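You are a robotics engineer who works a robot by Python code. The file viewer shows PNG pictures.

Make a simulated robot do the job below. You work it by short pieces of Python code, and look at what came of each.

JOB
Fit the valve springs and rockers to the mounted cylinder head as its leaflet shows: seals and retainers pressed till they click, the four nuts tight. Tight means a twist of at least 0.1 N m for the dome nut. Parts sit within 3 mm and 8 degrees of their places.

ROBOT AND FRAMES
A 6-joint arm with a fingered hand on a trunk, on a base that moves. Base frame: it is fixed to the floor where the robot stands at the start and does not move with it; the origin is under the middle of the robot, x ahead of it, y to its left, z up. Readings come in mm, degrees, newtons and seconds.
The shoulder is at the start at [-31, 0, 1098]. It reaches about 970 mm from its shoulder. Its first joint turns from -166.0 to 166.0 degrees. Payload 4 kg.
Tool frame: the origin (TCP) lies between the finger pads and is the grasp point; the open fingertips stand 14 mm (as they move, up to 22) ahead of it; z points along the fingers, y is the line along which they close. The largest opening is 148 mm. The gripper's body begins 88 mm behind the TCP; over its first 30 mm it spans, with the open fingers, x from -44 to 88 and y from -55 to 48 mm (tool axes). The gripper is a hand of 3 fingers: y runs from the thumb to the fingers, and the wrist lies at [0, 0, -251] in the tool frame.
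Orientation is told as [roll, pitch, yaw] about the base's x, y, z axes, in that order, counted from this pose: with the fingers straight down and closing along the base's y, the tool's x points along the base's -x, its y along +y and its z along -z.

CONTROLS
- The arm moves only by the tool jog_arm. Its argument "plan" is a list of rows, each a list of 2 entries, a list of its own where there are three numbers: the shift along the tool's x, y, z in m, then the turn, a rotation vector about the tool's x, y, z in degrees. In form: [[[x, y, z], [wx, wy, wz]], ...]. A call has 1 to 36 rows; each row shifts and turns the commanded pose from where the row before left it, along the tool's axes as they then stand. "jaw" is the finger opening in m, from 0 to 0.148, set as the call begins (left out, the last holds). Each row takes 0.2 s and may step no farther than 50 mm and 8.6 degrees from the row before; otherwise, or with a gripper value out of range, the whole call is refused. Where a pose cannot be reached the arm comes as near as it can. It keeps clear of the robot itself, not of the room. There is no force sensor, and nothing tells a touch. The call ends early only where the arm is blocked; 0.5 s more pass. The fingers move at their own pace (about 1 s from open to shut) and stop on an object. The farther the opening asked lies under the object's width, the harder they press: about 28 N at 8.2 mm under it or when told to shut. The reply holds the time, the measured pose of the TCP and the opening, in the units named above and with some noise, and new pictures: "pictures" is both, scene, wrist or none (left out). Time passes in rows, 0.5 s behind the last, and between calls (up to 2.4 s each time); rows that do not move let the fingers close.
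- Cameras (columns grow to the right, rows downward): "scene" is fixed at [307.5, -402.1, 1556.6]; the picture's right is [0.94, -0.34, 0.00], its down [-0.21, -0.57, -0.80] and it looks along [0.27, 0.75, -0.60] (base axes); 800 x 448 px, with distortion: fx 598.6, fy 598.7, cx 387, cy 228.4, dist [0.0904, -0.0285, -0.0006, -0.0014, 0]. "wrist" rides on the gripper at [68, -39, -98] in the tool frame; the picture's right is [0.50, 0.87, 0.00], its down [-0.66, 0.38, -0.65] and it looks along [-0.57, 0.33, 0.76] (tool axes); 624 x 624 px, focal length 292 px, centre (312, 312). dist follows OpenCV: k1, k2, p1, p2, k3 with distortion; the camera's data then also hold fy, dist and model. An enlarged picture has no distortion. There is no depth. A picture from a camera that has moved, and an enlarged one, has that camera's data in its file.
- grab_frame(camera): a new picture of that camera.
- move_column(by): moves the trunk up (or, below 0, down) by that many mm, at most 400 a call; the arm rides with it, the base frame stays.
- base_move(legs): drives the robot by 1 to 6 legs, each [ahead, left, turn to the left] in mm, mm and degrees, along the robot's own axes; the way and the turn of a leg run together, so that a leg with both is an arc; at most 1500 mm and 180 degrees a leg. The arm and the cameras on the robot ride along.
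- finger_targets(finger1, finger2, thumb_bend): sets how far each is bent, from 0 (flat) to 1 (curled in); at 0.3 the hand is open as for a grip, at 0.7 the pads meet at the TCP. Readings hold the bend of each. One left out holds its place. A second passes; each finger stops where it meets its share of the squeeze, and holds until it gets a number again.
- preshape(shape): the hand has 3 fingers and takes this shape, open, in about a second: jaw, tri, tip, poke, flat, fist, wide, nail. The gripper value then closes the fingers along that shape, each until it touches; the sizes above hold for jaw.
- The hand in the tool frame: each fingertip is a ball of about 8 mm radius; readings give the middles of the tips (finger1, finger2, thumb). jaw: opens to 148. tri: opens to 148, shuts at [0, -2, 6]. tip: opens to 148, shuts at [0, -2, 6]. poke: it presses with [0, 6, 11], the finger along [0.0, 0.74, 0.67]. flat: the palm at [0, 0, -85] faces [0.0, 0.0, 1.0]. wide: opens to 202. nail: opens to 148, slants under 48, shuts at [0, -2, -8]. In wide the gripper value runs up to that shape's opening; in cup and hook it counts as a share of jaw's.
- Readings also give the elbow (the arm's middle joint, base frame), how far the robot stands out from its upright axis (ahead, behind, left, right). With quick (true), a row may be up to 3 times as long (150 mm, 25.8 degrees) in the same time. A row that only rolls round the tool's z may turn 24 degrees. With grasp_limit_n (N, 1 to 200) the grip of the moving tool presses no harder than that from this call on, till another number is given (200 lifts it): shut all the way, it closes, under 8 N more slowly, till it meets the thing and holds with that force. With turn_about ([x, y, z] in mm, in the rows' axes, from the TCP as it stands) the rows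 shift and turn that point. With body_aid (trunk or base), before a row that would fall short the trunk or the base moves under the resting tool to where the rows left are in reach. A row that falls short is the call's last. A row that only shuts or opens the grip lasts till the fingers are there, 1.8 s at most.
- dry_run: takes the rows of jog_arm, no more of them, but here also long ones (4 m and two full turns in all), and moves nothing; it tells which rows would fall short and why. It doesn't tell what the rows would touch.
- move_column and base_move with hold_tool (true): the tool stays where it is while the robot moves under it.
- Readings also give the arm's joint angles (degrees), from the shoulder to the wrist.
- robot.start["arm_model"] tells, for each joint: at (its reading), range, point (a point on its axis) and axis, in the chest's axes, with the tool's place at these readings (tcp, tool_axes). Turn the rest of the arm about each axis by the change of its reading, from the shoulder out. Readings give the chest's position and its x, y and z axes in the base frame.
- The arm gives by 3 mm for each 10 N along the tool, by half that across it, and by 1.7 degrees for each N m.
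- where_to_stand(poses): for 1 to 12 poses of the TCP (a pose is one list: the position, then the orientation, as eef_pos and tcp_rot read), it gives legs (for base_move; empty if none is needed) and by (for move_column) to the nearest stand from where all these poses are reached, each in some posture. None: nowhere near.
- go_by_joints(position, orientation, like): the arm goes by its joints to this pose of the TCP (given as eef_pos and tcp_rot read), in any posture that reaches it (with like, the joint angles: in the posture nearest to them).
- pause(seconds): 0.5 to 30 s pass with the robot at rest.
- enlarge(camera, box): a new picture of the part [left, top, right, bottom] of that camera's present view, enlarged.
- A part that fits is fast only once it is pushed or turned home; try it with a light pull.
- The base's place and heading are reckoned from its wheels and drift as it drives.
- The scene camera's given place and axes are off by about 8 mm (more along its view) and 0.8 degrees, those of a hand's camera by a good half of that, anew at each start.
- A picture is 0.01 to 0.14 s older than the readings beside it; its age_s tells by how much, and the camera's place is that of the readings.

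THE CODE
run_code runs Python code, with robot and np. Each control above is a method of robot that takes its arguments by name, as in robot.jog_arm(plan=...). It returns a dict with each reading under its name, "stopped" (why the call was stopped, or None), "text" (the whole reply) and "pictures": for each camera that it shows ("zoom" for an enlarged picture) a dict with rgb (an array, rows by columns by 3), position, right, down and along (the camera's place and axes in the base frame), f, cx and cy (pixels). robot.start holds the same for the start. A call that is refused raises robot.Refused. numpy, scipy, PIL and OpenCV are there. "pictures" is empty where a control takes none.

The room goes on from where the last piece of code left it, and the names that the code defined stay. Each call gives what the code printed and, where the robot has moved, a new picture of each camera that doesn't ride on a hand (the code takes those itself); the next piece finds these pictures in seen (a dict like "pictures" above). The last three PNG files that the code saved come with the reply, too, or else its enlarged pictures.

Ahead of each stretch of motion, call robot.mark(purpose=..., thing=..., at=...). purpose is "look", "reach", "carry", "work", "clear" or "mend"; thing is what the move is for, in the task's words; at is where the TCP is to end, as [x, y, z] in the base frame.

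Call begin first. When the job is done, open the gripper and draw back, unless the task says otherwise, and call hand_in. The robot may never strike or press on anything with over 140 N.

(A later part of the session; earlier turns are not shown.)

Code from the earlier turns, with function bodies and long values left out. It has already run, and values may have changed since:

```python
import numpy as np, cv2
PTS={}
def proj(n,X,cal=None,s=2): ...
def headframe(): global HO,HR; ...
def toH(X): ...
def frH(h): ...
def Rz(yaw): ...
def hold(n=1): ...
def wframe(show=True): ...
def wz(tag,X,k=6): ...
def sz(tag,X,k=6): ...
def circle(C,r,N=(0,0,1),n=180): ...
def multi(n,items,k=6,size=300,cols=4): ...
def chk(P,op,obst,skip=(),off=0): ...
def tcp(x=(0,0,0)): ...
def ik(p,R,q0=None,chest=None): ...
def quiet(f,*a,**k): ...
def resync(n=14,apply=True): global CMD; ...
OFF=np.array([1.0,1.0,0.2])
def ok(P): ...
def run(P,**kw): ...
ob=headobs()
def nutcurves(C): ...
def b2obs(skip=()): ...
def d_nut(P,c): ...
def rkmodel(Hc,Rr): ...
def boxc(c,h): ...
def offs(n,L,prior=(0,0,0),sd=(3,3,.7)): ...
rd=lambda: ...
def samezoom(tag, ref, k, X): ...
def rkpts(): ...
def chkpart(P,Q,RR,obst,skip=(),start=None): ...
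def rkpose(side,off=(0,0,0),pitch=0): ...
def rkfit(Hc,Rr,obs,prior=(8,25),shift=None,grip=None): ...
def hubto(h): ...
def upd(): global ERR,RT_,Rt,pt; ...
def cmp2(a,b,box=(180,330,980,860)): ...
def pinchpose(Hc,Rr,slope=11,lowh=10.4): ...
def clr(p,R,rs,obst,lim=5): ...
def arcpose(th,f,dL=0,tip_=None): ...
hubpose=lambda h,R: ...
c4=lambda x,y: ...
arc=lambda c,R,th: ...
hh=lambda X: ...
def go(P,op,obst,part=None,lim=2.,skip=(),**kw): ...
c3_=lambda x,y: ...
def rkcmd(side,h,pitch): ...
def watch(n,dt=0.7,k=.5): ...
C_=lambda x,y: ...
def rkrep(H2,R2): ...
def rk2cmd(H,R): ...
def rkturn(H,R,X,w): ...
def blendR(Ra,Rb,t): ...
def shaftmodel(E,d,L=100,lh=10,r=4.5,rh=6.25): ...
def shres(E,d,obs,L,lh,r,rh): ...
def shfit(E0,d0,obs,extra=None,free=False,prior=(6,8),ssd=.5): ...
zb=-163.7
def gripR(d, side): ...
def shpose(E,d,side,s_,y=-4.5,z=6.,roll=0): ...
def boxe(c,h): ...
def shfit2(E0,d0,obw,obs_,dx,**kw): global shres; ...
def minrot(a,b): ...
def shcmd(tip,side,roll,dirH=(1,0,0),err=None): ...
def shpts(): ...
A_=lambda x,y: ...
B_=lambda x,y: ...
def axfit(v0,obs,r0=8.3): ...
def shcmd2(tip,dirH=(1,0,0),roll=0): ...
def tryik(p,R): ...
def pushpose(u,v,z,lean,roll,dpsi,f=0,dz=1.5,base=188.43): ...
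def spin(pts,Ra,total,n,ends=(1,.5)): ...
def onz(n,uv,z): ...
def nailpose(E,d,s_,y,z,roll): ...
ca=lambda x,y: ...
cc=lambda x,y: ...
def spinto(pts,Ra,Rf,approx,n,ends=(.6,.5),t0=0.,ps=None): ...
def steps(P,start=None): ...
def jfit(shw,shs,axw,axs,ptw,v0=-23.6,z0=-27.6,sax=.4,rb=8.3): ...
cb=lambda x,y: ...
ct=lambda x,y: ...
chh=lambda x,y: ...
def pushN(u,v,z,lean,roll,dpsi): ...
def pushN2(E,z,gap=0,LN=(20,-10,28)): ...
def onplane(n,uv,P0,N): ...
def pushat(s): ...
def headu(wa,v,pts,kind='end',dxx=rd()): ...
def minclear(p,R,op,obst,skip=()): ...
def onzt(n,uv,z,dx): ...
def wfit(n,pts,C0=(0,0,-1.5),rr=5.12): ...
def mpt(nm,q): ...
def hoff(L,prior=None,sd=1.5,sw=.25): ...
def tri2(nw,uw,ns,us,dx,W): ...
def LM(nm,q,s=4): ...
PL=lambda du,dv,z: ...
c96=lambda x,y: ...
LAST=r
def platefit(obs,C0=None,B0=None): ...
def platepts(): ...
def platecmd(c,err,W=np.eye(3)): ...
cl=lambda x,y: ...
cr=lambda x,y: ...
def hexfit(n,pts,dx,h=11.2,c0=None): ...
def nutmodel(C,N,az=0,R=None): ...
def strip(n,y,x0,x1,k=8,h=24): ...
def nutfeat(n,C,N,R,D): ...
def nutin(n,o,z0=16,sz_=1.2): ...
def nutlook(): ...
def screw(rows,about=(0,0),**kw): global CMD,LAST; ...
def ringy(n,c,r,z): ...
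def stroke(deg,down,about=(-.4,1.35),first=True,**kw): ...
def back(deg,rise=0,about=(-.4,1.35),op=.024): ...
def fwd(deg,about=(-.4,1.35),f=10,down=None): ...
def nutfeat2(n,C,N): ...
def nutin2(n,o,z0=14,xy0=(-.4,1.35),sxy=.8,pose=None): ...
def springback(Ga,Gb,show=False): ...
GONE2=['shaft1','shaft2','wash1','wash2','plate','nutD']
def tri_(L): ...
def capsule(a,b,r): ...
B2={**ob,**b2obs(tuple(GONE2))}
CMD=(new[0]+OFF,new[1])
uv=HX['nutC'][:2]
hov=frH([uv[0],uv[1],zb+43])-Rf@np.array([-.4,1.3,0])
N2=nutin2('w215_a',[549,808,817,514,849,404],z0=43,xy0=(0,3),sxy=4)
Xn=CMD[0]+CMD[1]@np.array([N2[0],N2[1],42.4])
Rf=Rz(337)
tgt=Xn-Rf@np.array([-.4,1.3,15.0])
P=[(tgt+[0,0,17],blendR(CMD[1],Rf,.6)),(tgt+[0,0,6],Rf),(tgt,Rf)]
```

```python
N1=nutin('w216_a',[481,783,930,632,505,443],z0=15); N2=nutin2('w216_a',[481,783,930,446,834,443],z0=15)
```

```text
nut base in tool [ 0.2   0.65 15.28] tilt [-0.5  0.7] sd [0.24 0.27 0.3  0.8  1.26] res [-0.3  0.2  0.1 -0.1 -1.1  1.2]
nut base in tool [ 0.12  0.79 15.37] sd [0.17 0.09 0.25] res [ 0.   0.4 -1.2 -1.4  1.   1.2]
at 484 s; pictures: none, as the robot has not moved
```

```python
run(hold(1),jaw=0,grasp_limit_n=10); print(LAST['fingertips'],(rd()@HR).round(2))
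wframe(False); wz('a',tcp([0,0,14]),5)
GONE2.append('nutC'); B2={**ob,**b2obs(tuple(GONE2))}
def nutpts():
    t=np.radians(np.arange(0,360,30)); return np.c_[9.1*np.cos(t)-.4,9.1*np.sin(t)+1.3,np.full(12,14.)],np.zeros(12)
def carry(stud,psi,approx,via,n,ps,lift=(3,12),hz=6.):
    Rf=Rz(psi); end=PTS[stud]+[0,0,hz]-Rf@np.array([-.4,1.3,14.]); p0=CMD[0]
    L=[(p0+[0,0,h],CMD[1]) for h in lift]
    return L+spinto([L[-1][0]]+[frH(v) for v in via]+[end],CMD[1],Rf,approx,n,ends=(.8,.5),ps=ps)
P=carry('studFL',105,-128,[(24,178,-15),(31,135,32),(36,70,42)],16,[0,.25,.5,.76,1],lift=(3,12,32,60))
steps(P); print(np.array([toH(p) for p,R in P]).round(0).tolist())
chk(P[1:],10,B2,('board2',)); chkpart(P[1:],*nutpts(),B2,('board2',),start=P[0]); print(ik(*P[-1],q0=[-20,20,0,100,0,50,-160]))
```

```text
t 484.7 pos [619.  510.2 835.5] rot [0.0, -0.1, -22.9] grip 12.8 | meas-cmd (tool) [-1.43 -2.35 -0.29] [-0.  -0.1 -0.1] stopped None
[[13.9, 7.8, 6.1], [-12.6, 7.1, 6.1], [0.4, -12.3, 5.8]] [ 1.13 -1.91  0.49]
frame w217
[[18.0, 180.0, -145.0], [18.0, 180.0, -136.0], [18.0, 180.0, -116.0], [18.0, 180.0, -88.0], [19.0, 183.0, -71.0], [21.0, 184.0, -51.0], [22.0, 183.0, -32.0], [24.0, 178.0, -15.0], [26.0, 171.0, -0.0], [28.0, 160.0, 13.0], [30.0, 147.0, 25.0], [31.0, 133.0, 33.0], [33.0, 116.0, 39.0], [34.0, 99.0, 42.0], [35.0, 82.0, 43.0], [36.0, 68.0, 42.0], [37.0, 56.0, 38.0], [38.0, 48.0, 33.0], [38.0, 42.0, 25.0], [38.0, 40.0, 20.0]]
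rows 19 least clearance (3.1, 'blkE:f2.0', 0)
part clearance (7.4, 'blkE', 0)
(array([ -27.5,   24.8,    0. ,   86.5,   -4.7,   60.8, -165.2]), 0.0)
at 485 s; pictures: scene, w217_a.png
```

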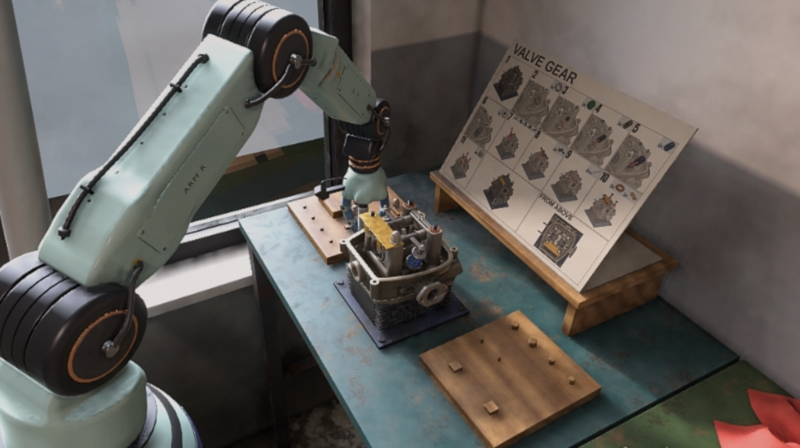

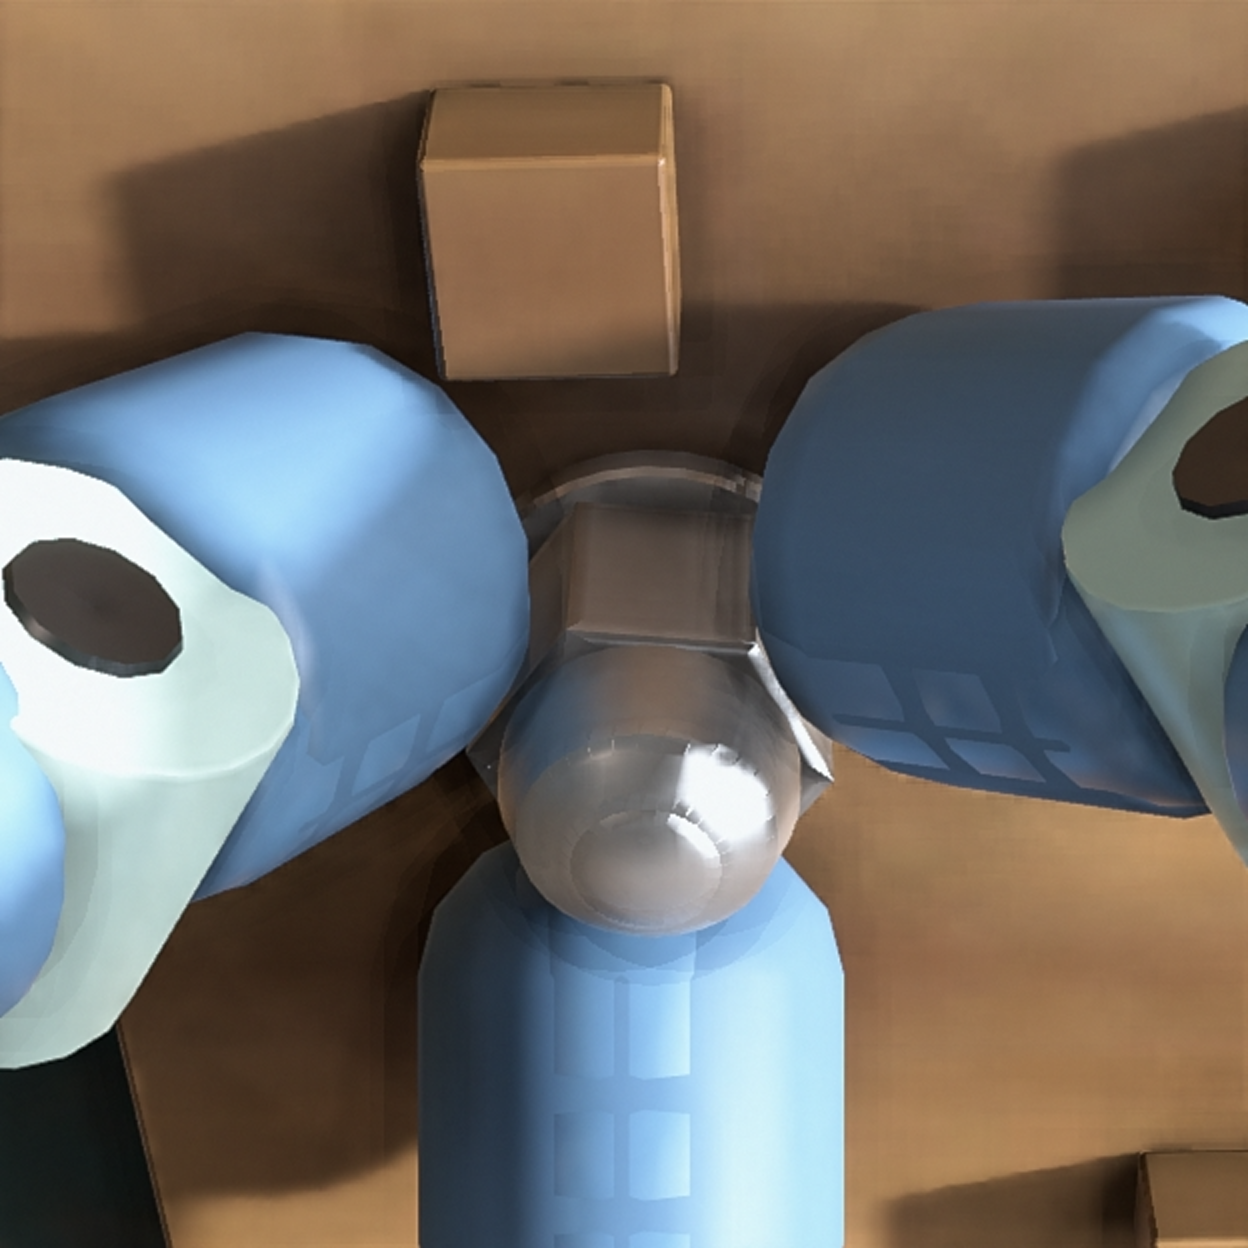

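```python
robot.mark(purpose='carry',thing='second dome nut',at=P[-1][0].round(1).tolist())
run(hold(2)+P); print(LAST['fingertips'],(rd()@HR).round(2),LAST['joint angles'])
wframe(True); wz('a',tcp([0,0,14]),5); sz('s',PTS['studFL']+[0,0,8],6)
```

```text
t 489.5 pos [ 659.8  377.6 1002.1] rot [-0.1, -0.1, 105.1] grip 11.8 | meas-cmd (tool) [-0.07 -1.04  1.23] [ 0.1 -0.1 -0.1] stopped None
[[11.7, 6.2, 4.9], [-11.3, 5.9, 5.0], [0.5, -11.4, 5.6]] [ 2.16  1.04 -1.03] [-27.4, 24.7, 0.0, 86.7, -4.8, 60.6, -165.5]
frame w218
s123_s
at 490 s; pictures: scene, w218.png, w218_a.png, s123_s.png
```

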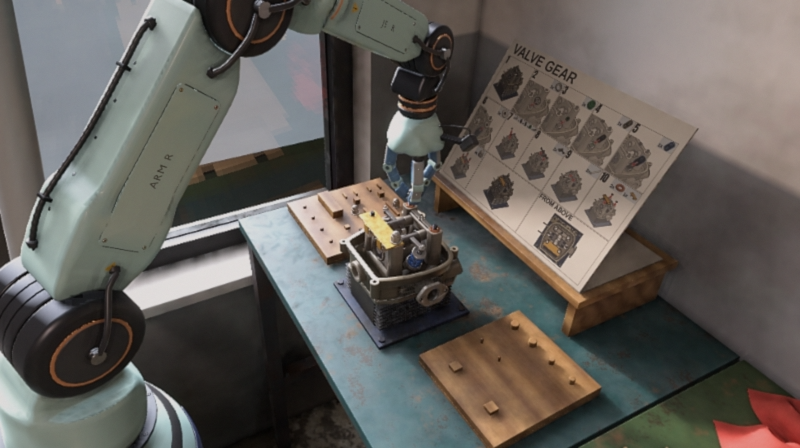

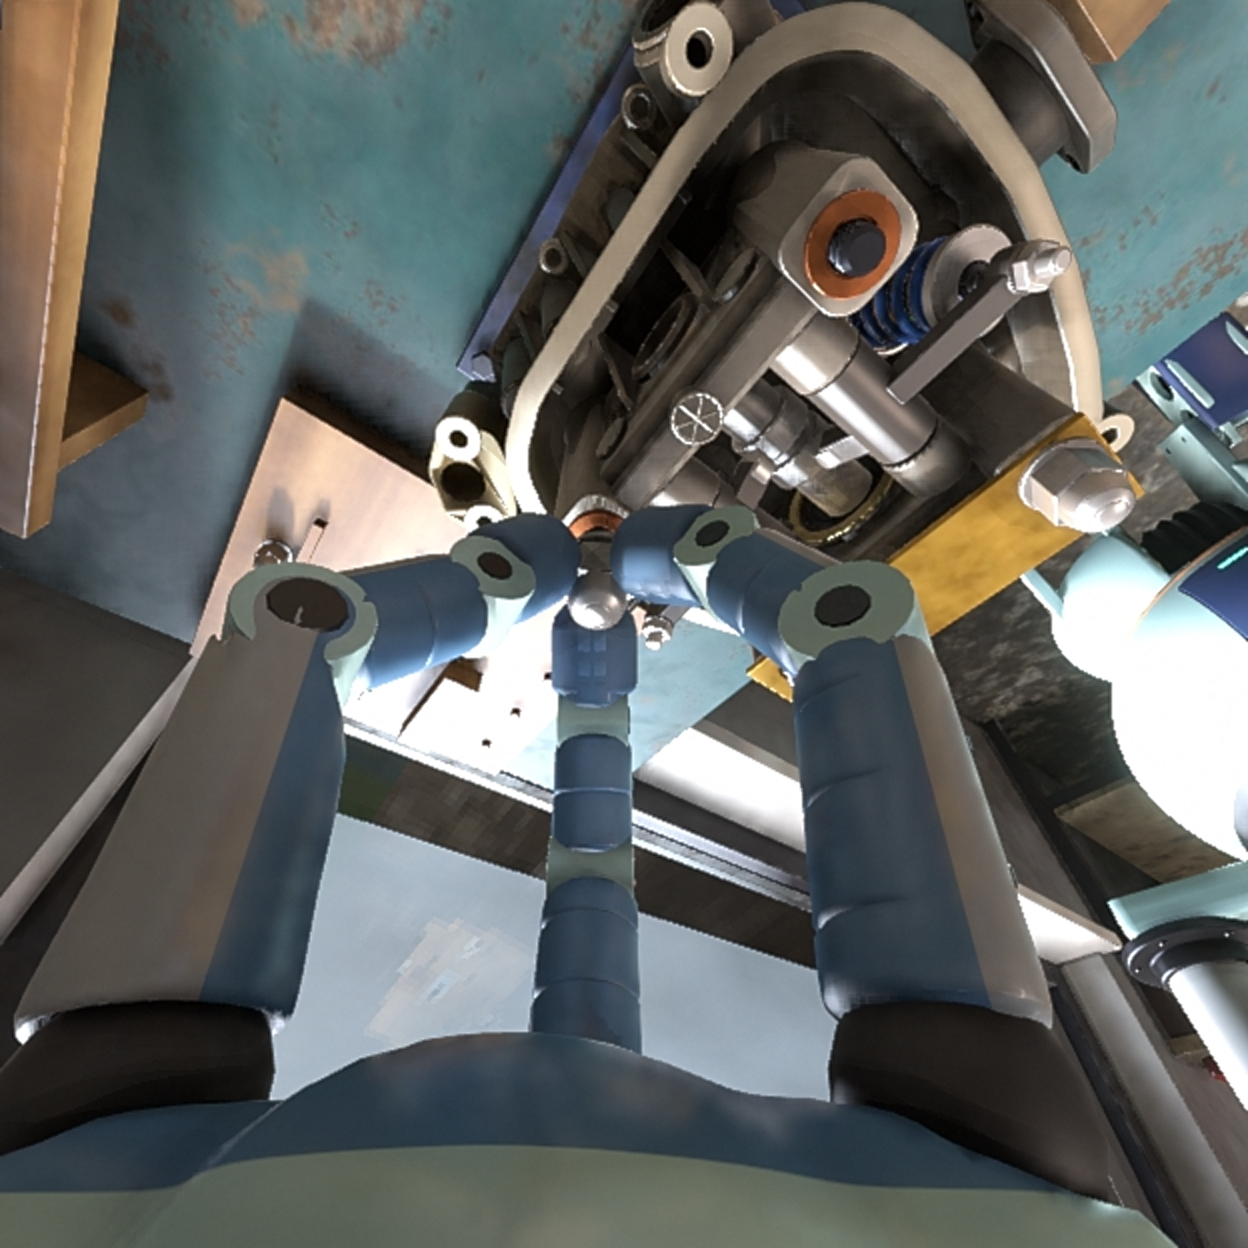

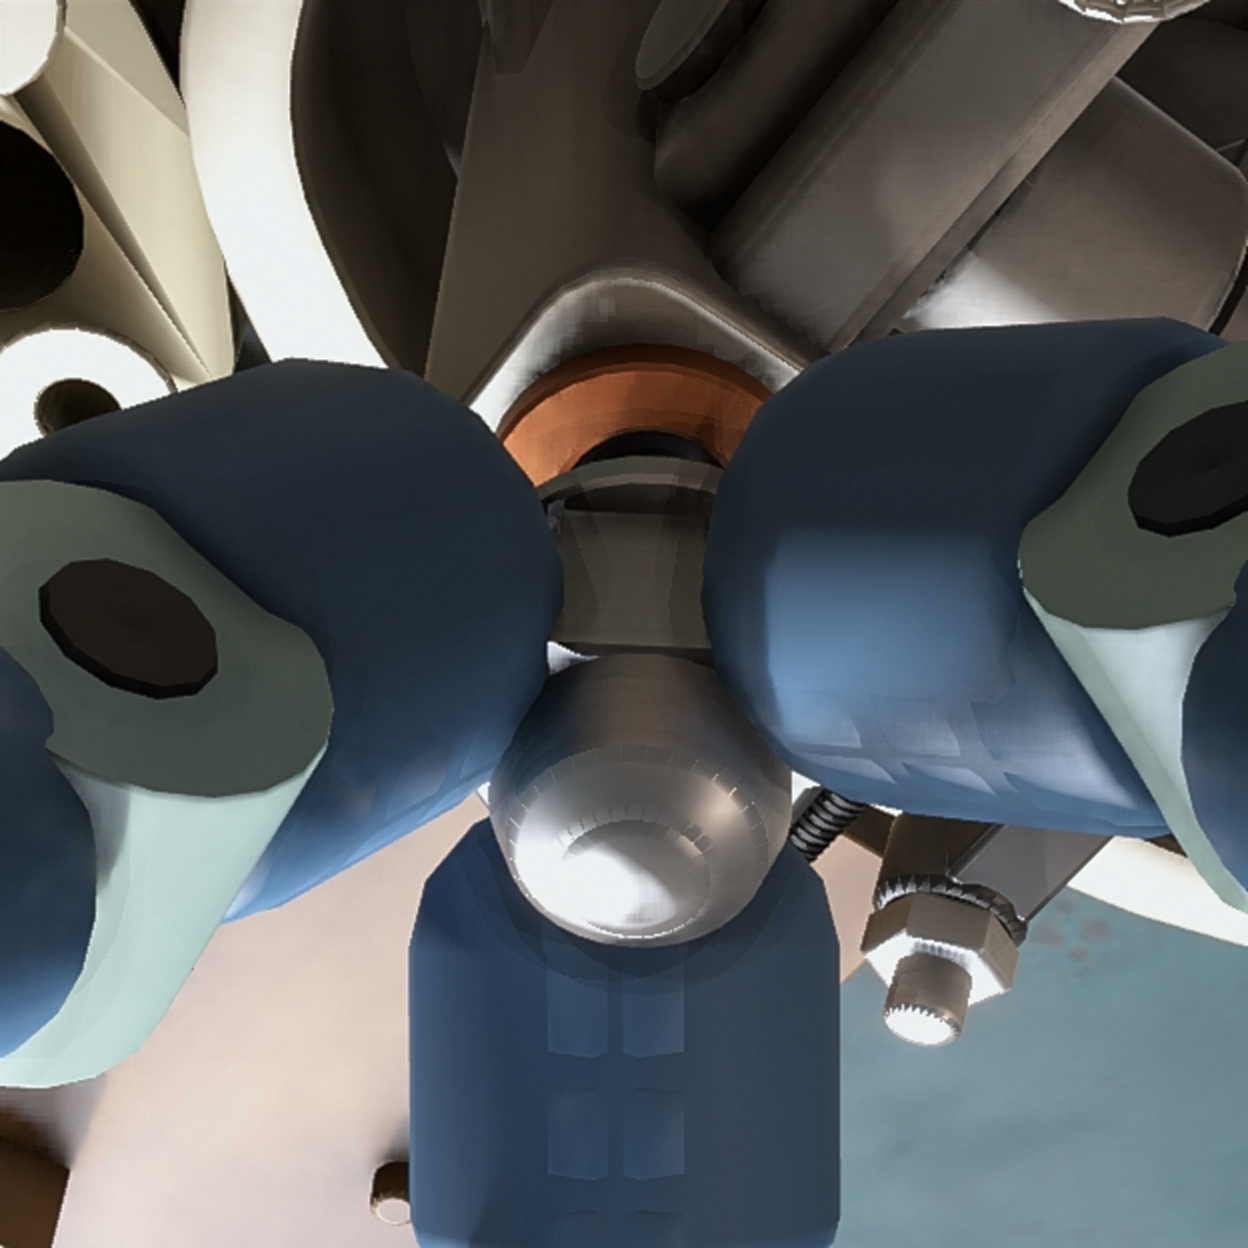

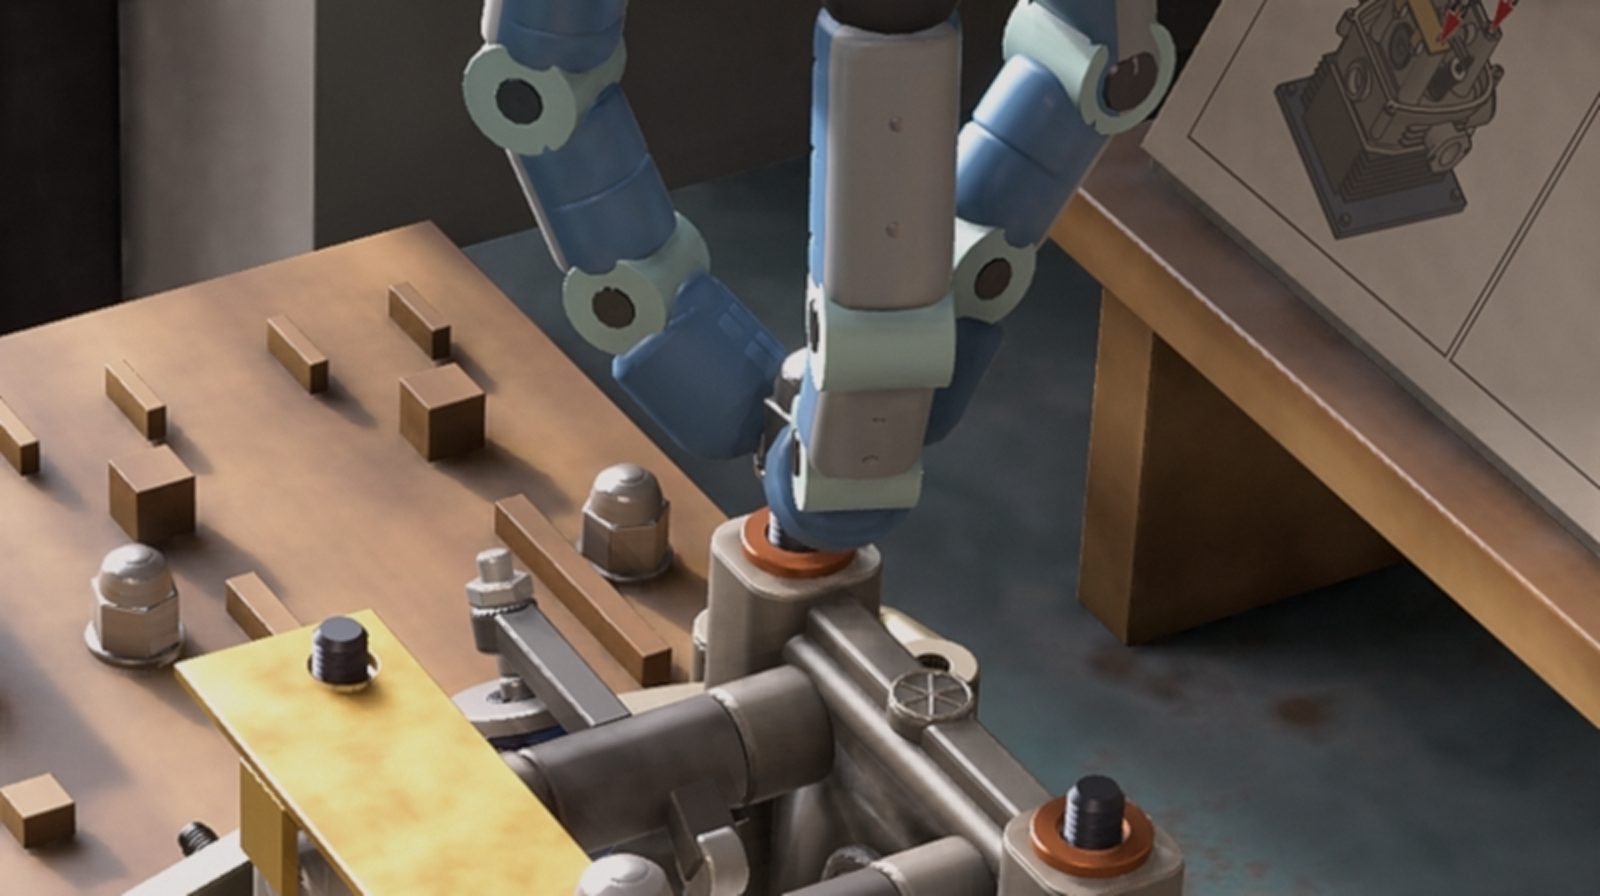

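```python
NIN=nutin('w218_a',[489,792,946,644,514,456],z0=14.8)
multi('wrist',[(k,PTS[k]) for k in ('studFR','star','earFR')],k=5,size=500,cols=3)
```

```text
nut base in tool [ 0.52  0.95 14.08] tilt [-0.3  0.5] sd [0.24 0.27 0.3  0.8  1.26] res [-0.9  0.8 -0.9  0.3  1.  -0.4]
at 490 s; pictures: multi.png
```

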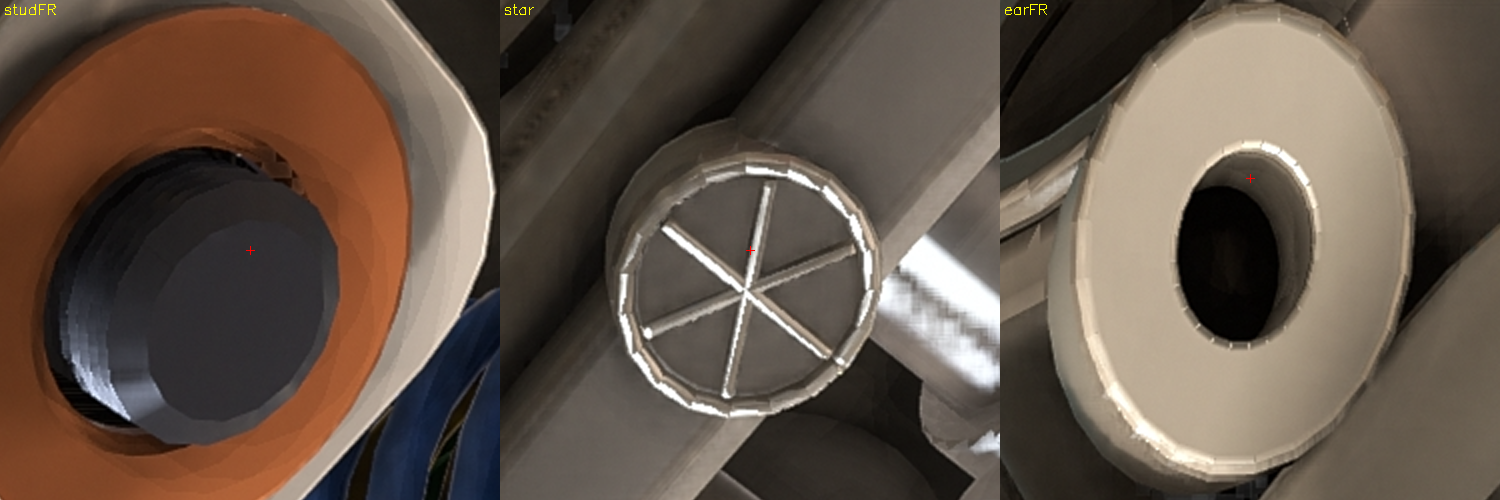

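```python
dx,W=hoff([LM('studFR',(237,321)),LM('star',(747,292)),LM('earFR',(1246,246),5)])
Xn=CMD[0]+dx+W@CMD[1]@NIN; print(toH(Xn),toH(PTS['studFL']))
print(proj('s123_s',Xn+[0,0,16]),proj('s123_s',circle(Xn,9.14,np.array([0,0,1.]),37))[:,0].min(),proj('s123_s',PTS['studFL']-[0,0,4]))
```

```text
hand offset (H) [ 1.28 -1.53  0.07] turn [-0.07  0.05  0.04] sd [0.3  0.14 0.51] res [-0.2 -0.4  0.2  0.5  0.2 -0.1]
[38.76 37.59  6.01] [37.04 40.02  0.02]
[824.   370.87] 754.9880291582622 [796.65 516.33]
at 490 s; pictures: none, as the robot has not moved
```

```python
d=PTS['studFL']+[0,0,1.6]-Xn
p=CMD[0]+d
robot.mark(purpose='carry',thing='second dome nut',at=(p-[0,0,4.5]).round(1).tolist())
run([(CMD[0]+d*[1,1,.4],CMD[1]),(p,CMD[1])]); print((rd()@HR).round(2))
wframe(False); wz('a',tcp([0,0,14]),5)
multi('wrist',[(k,PTS[k]) for k in ('studFR','star','earFR')],k=5,size=500,cols=3)
```

```text
t 490.3 pos [655.4 379.3 998.6] rot [0.0, 0.2, 105.1] grip 11.8 | meas-cmd (tool) [-0.25  1.34  0.34] [ 0.   0.2 -0.1] stopped None
[-0.22  0.94 -0.14]
frame w219
at 490 s; pictures: scene, w219_a.png, multi.png
```

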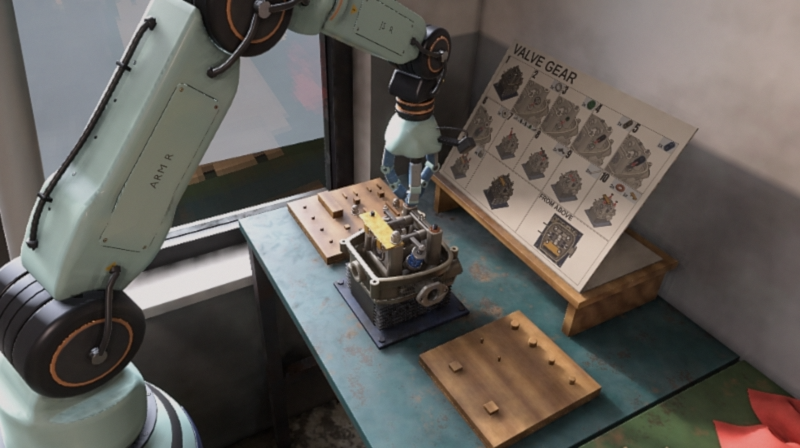

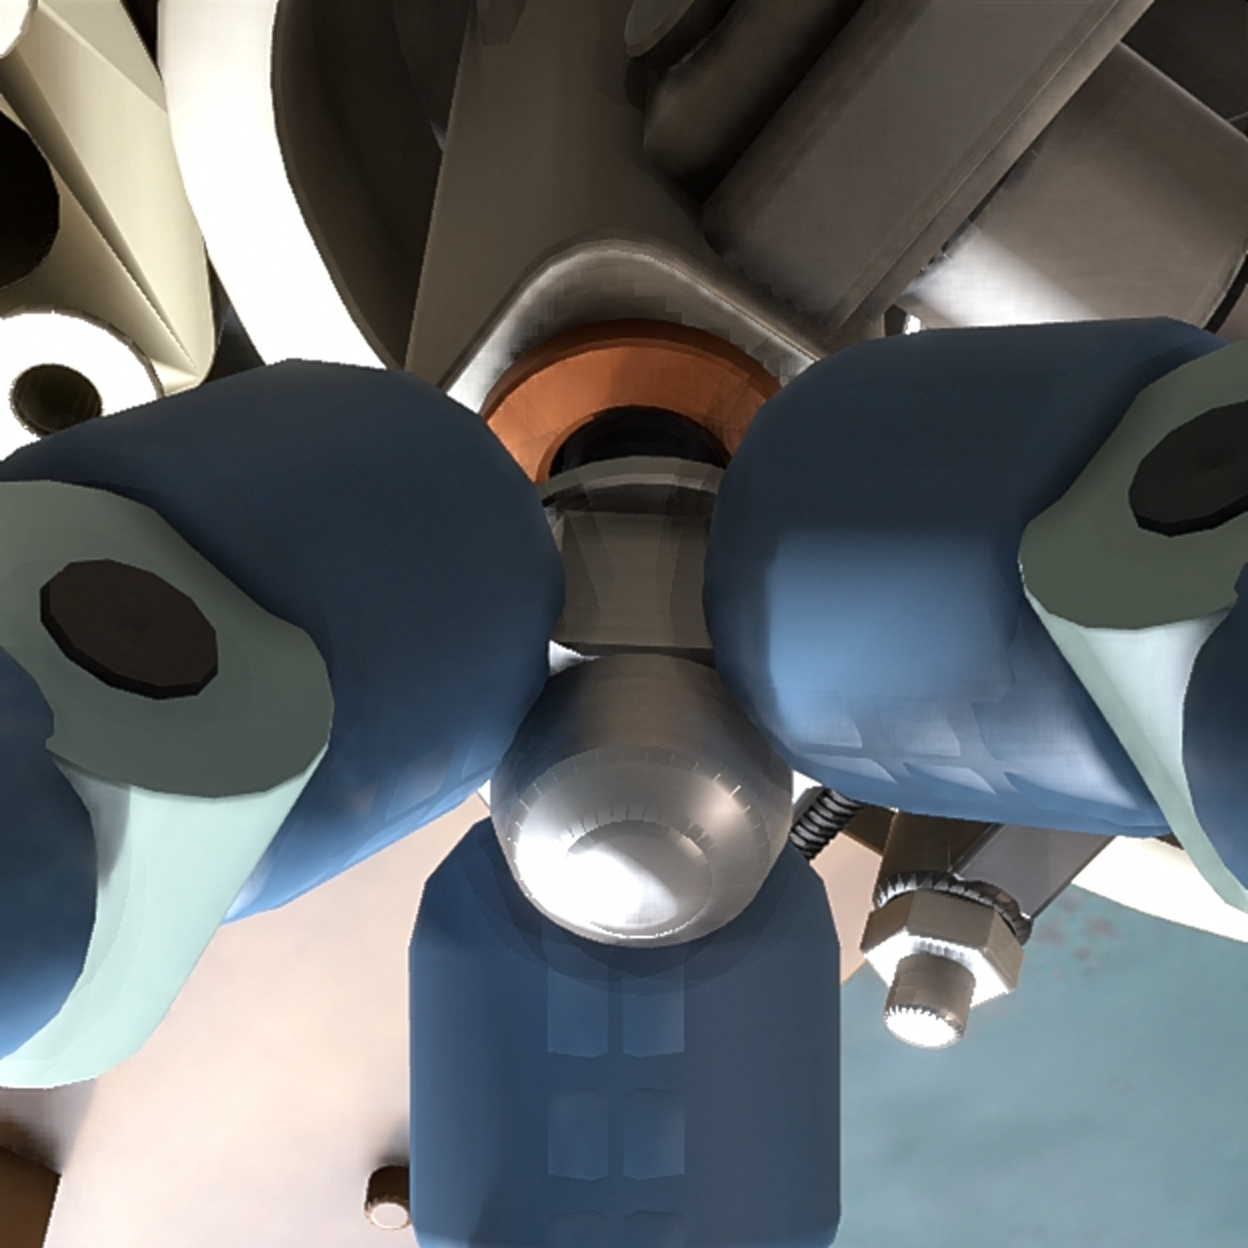

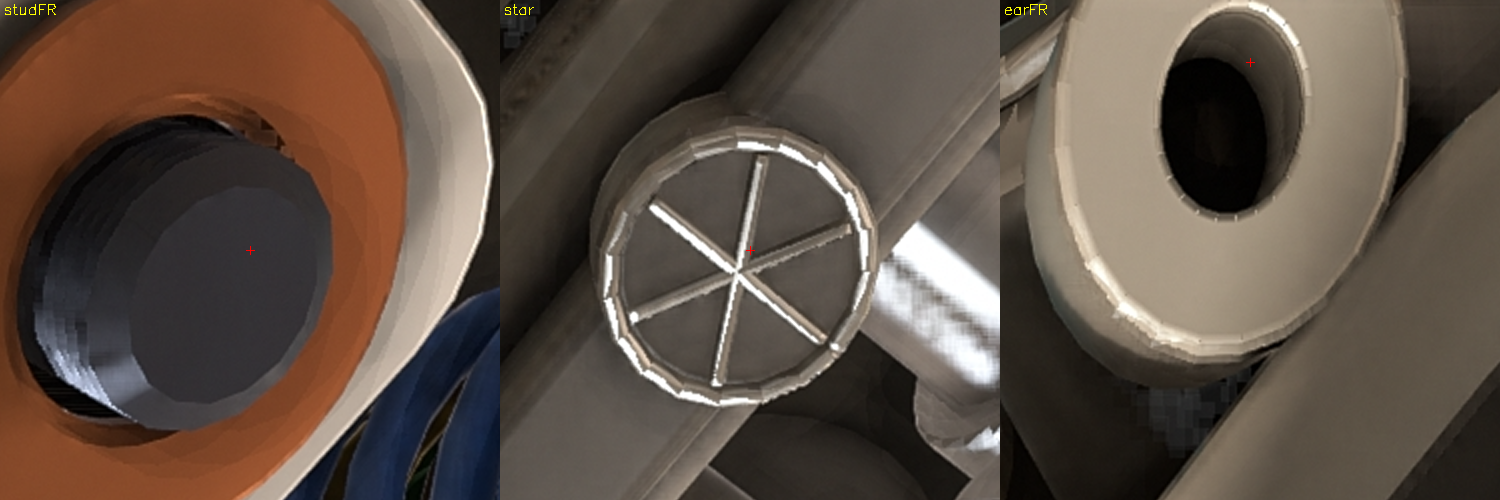

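```python
dx,W=hoff([LM('studFR',(224,294)),LM('star',(739,272)),LM('earFR',(1233,110),5)])
Xn=CMD[0]+dx+W@CMD[1]@NIN; print(toH(Xn),toH(PTS['studFL']))
```

```text
hand offset (H) [ 0.53 -1.14  0.53] turn [-0.11  0.07 -0.02] sd [0.29 0.13 0.49] res [-0.2 -0.3 -0.1  0.4  0.5 -0.1]
[36.29 40.4   2.08] [37.04 40.02  0.02]
at 490 s; pictures: none, as the robot has not moved
```

```python
d=HR@np.array([.5,-.3,0]); p=CMD[0]+d
run([(p-[0,0,2.5],CMD[1]),(p-[0,0,5.3],CMD[1])]); print((rd()@HR).round(2),LAST['fingertips'])
wframe(False); wz('a',tcp([0,0,14]),5)
multi('wrist',[(k,PTS[k]) for k in ('studFR','star')],k=5,size=500,cols=2)
```

```text
t 490.9 pos [657.3 378.4 995.3] rot [-0.2, 0.1, 105.1] grip 11.9 | meas-cmd (tool) [ 0.75  0.2  -1.66] [ 0.2  0.1 -0.1] stopped None
[1.02 0.07 1.86] [[11.7, 6.2, 4.9], [-9.7, 6.2, 5.2], [0.5, -11.4, 5.6]]
frame w220
at 491 s; pictures: scene, w220_a.png, multi.png
```

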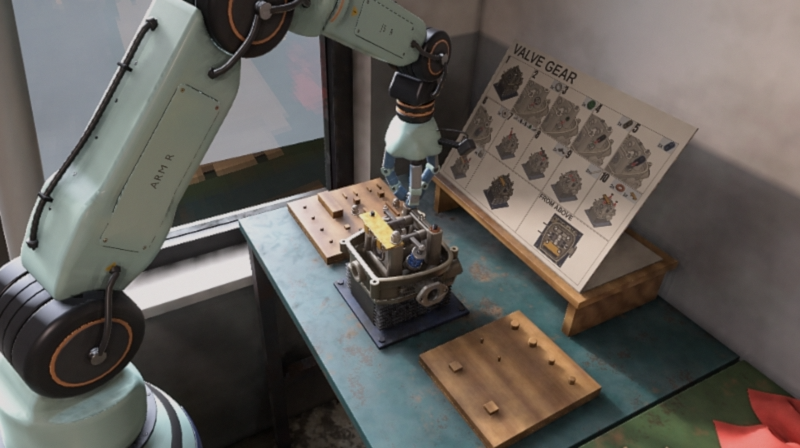

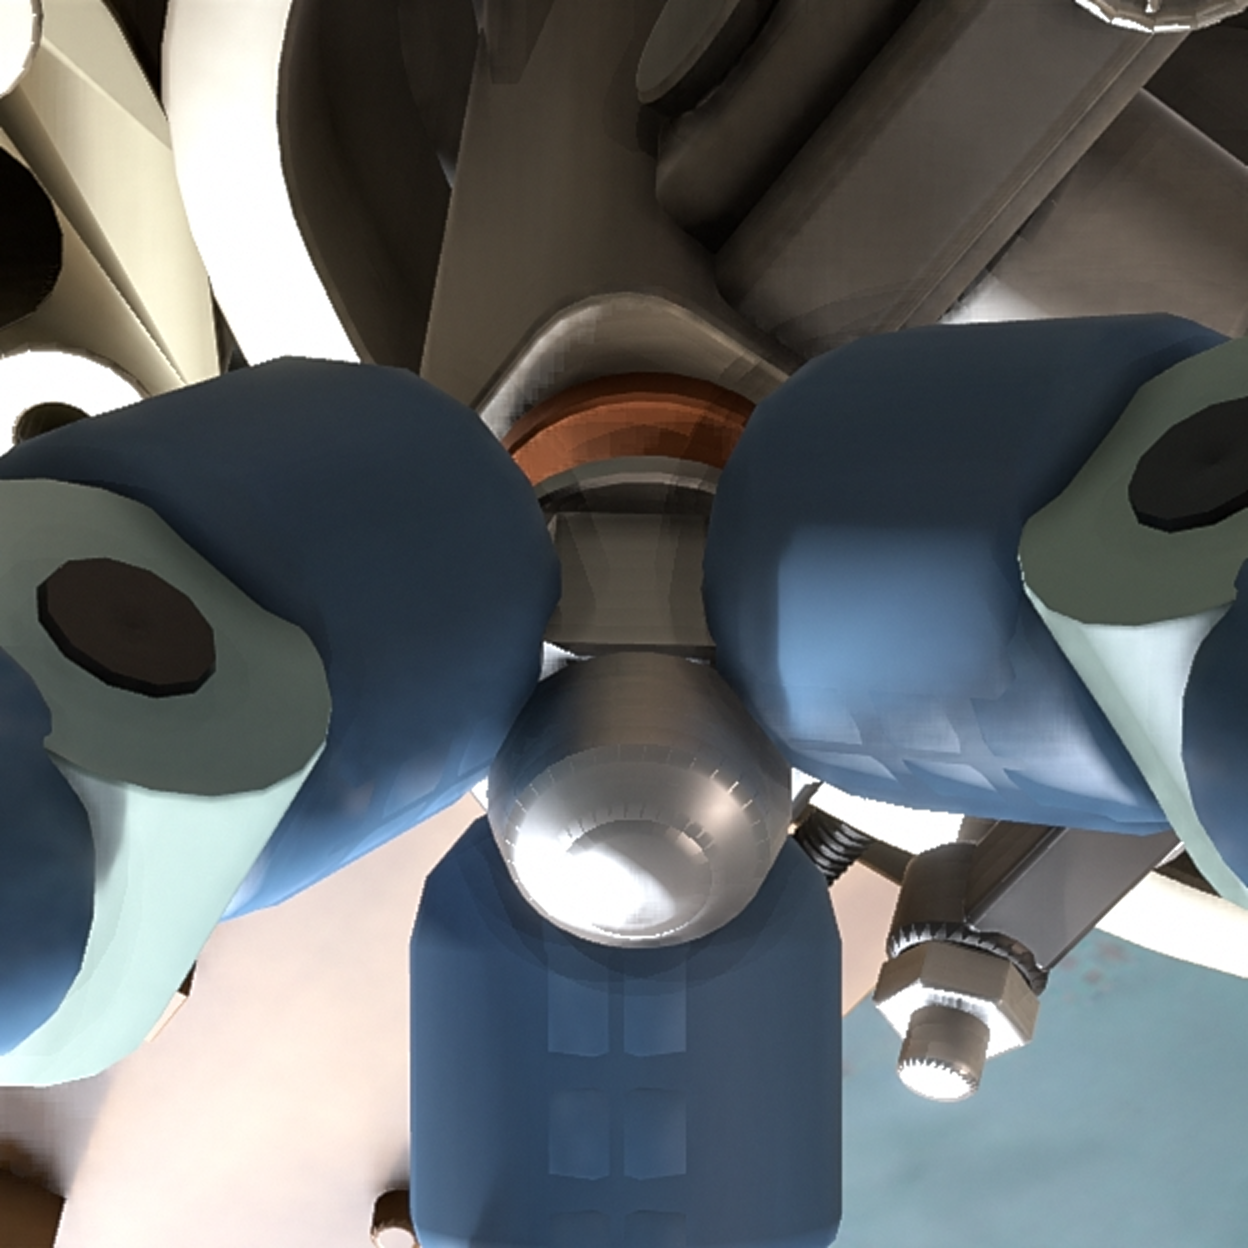

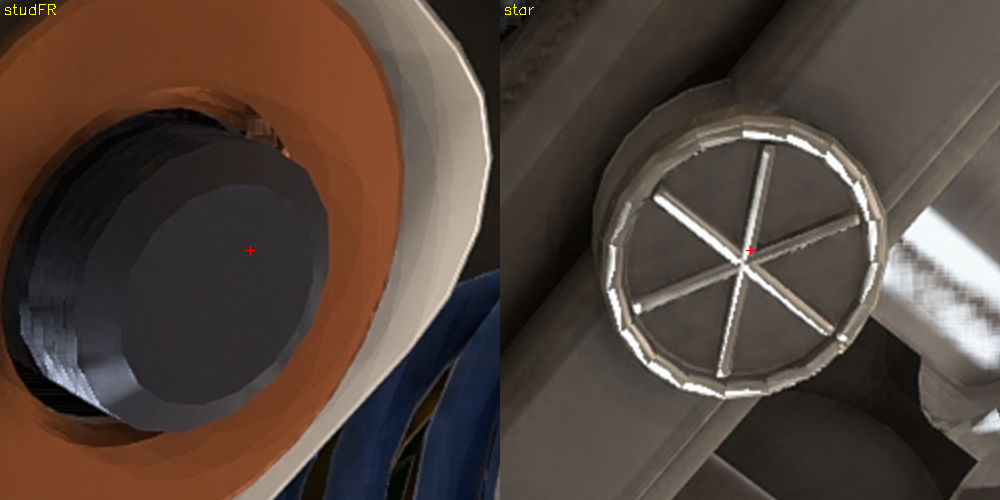

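```python
dx,W=hoff([LM('studFR',(217,294)),LM('star',(743,262))])
NIN=nutin('w220_a',[488,791,946,645,514,457],z0=14.2)
Xn=CMD[0]+dx+W@CMD[1]@NIN; print(toH(Xn),toH(PTS['studFL']))
```

```text
hand offset (H) [ 0.82 -1.05  2.18] turn [0.01 0.02 0.06] sd [0.31 0.13 0.51] res [-0.1 -0.2  0.2  0.2]
nut base in tool [ 0.45  0.94 14.16] tilt [-0.4  0.6] sd [0.24 0.27 0.3  0.8  1.26] res [-0.7  0.7 -0.7  0.2  1.3 -0.8]
[37.09 40.29 -1.66] [37.04 40.02  0.02]
at 491 s; pictures: none, as the robot has not moved
```

```python
robot.mark(purpose='work',thing='second dome nut',at=(CMD[0]-[0,0,5]).round(1).tolist())
def sync():
    global CMD
    new=quiet(resync,apply=False); d=new[0]+OFF-CMD[0]; print('   drift',(d@HR).round(2),'CMD',toH(new[0]+OFF).round(2)); CMD=(new[0]+OFF,new[1])
sync()
AB=(.45,.95)
stroke(333,0.9,about=AB,first=False); sync()
wframe(False); wz('a',tcp([0,0,14]),5); sz('s',PTS['studFL']+[0,0,8],6)
```

```text
drift [0.08 0.25 0.01] CMD [37.24 42.14 10.33]
t 494.2 stopped None rd [0.06 2.08 0.76] rot err [ 0.19  0.08 -0.04] j7 168.2 tips [[11.7, 7.0, 5.9], [-9.7, 6.2, 5.2], [0.5, -11.4, 5.6]]
   drift [-0.05 -0.06 -0.36] CMD [36.84 42.43  9.07]
frame w221
s124_s
at 494 s; pictures: scene, w221_a.png, s124_s.png
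```

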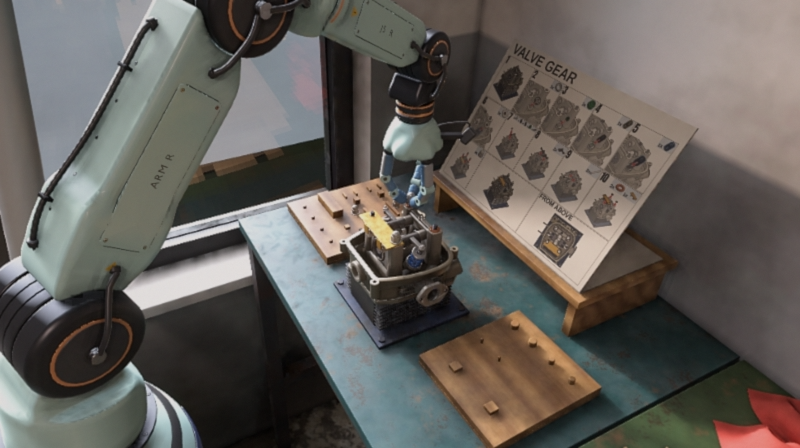

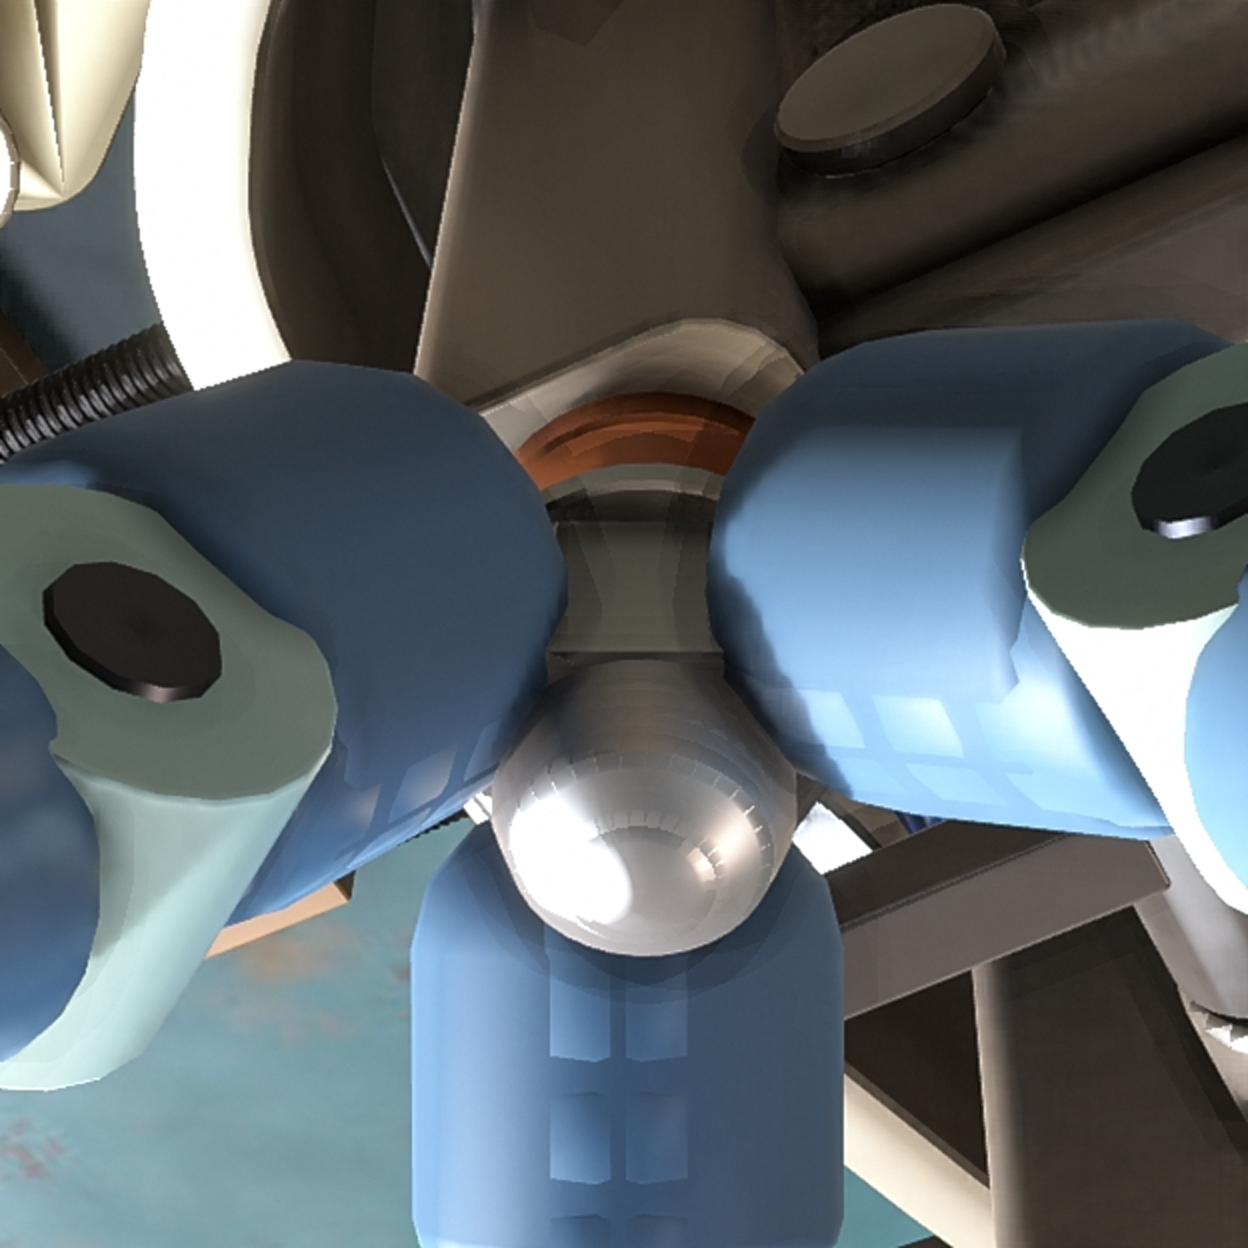

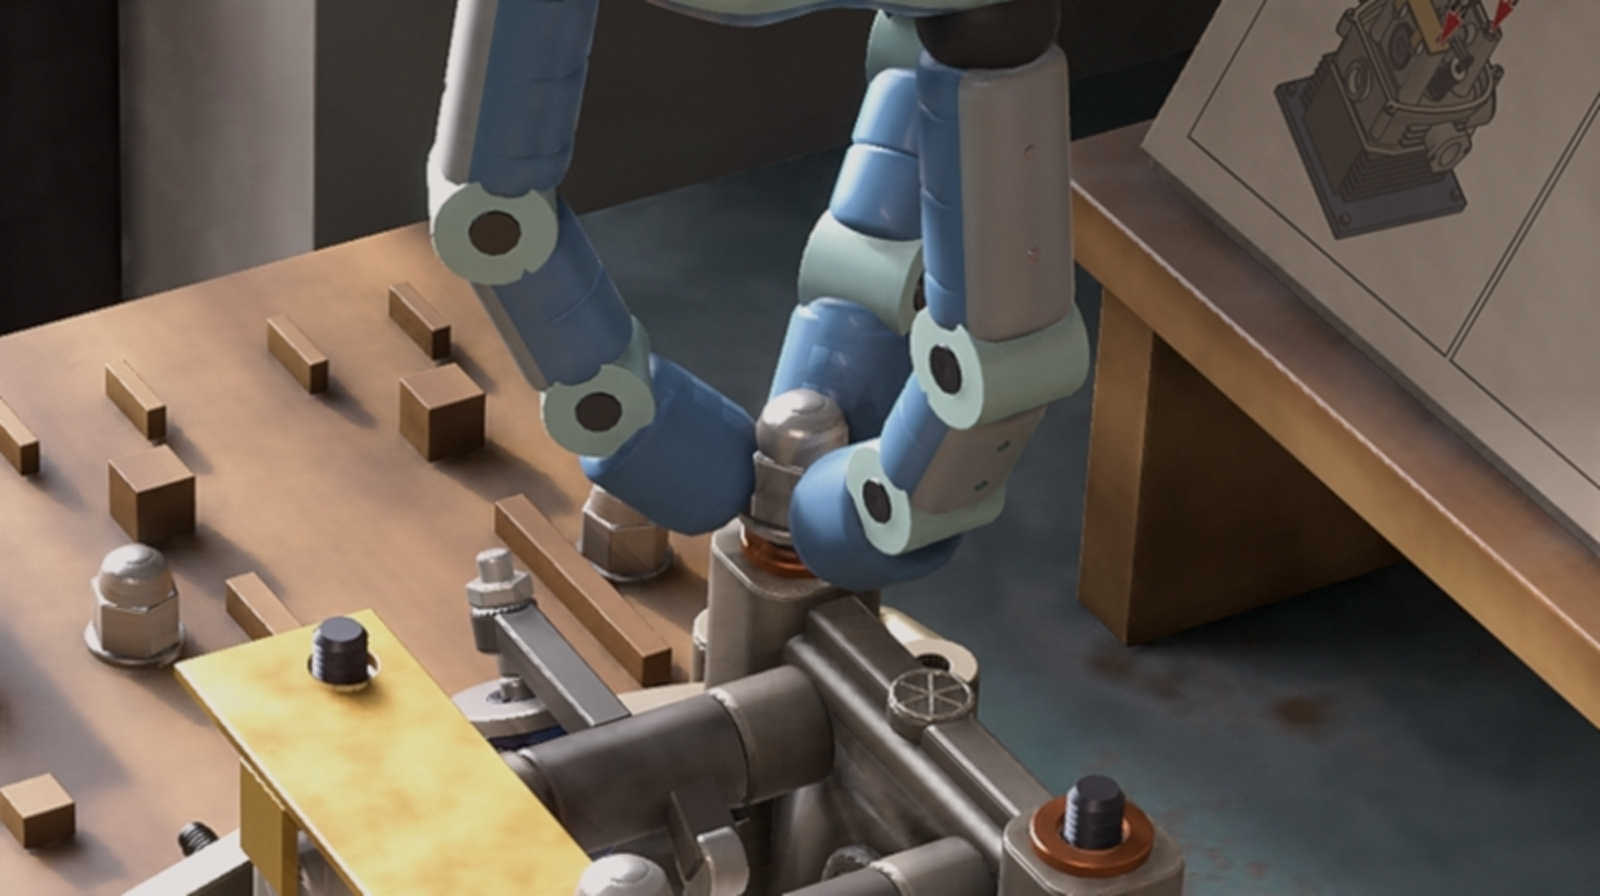

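```python
def dometop(n,stud,y):
    f=lambda z:min(proj(n,circle(PTS[stud]*[1,1,0]+[0,0,HO[2]+z+h],r,np.array([0,0,1.]),73))[:,1].min() for r,h in((3.25,19.5),(5.85,16.)))
    zs_=np.array([-9.,0]); return float(np.interp(y,[f(0),f(-9)],[0,-9]))
DZ=-2.85-dometop('s111_s','studNR',337.5); print(DZ,dometop('s117_s','studNR',361.5)+DZ,dometop('s124_s','studFL',390)+DZ)
AB=(0,1.1)
back(336,1.9,about=AB); sync(); fwd(336,about=AB,down=.9); sync()
sz('s',PTS['studFL']+[0,0,8],6)
back(336,0.4,about=AB); sync(); fwd(336,about=AB,down=.9); sync()
wframe(False); wz('a',tcp([0,0,14]),5); sz('s',PTS['studFL']+[0,0,8],6)
```

```text
0.7703421812332145 -6.802086853524695 -3.047019845019087
t 498.3 stopped None rd [-2.48 -1.52 -1.28] rot err [-0.23  0.09 -0.2 ] j7 -168.2 tips [[17.6, 9.5, 4.6], [-17.2, 10.3, 5.7], [-0.1, -19.6, 6.4]]
   drift [-0.01  0.02 -0.52] CMD [37.   42.03 10.45]
t 502.4 stopped None rd [ 0.1   0.6  -1.06] rot err [-0.11 -0.14  0.2 ] j7 168.2 tips [[11.5, 5.6, 6.0], [-9.8, 6.5, 5.1], [-0.2, -12.8, 5.4]]
   drift [-0.05  0.03 -0.6 ] CMD [36.78 42.48  8.95]
s125_s
t 506.5 stopped None rd [-0.39  0.55 -0.56] rot err [-0.22 -0.11 -0.21] j7 -168.3 tips [[17.1, 10.0, 5.6], [-16.5, 9.8, 5.5], [0.4, -20.3, 5.6]]
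   drift [ 0.05 -0.04 -0.3 ] CMD [37.   42.02  9.05]
t 510.6 stopped None rd [-0.67 -1.8  -1.06] rot err [-0.02  0.09  0.4 ] j7 168.5 tips [[10.9, 6.2, 4.2], [-10.1, 5.3, 4.5], [-0.3, -13.6, 5.8]]
   drift [ 0.07  0.   -0.57] CMD [36.91 42.45  7.58]
frame w222
s126_s
at 511 s; pictures: scene, s125_s.png, w222_a.png, s126_s.png
```

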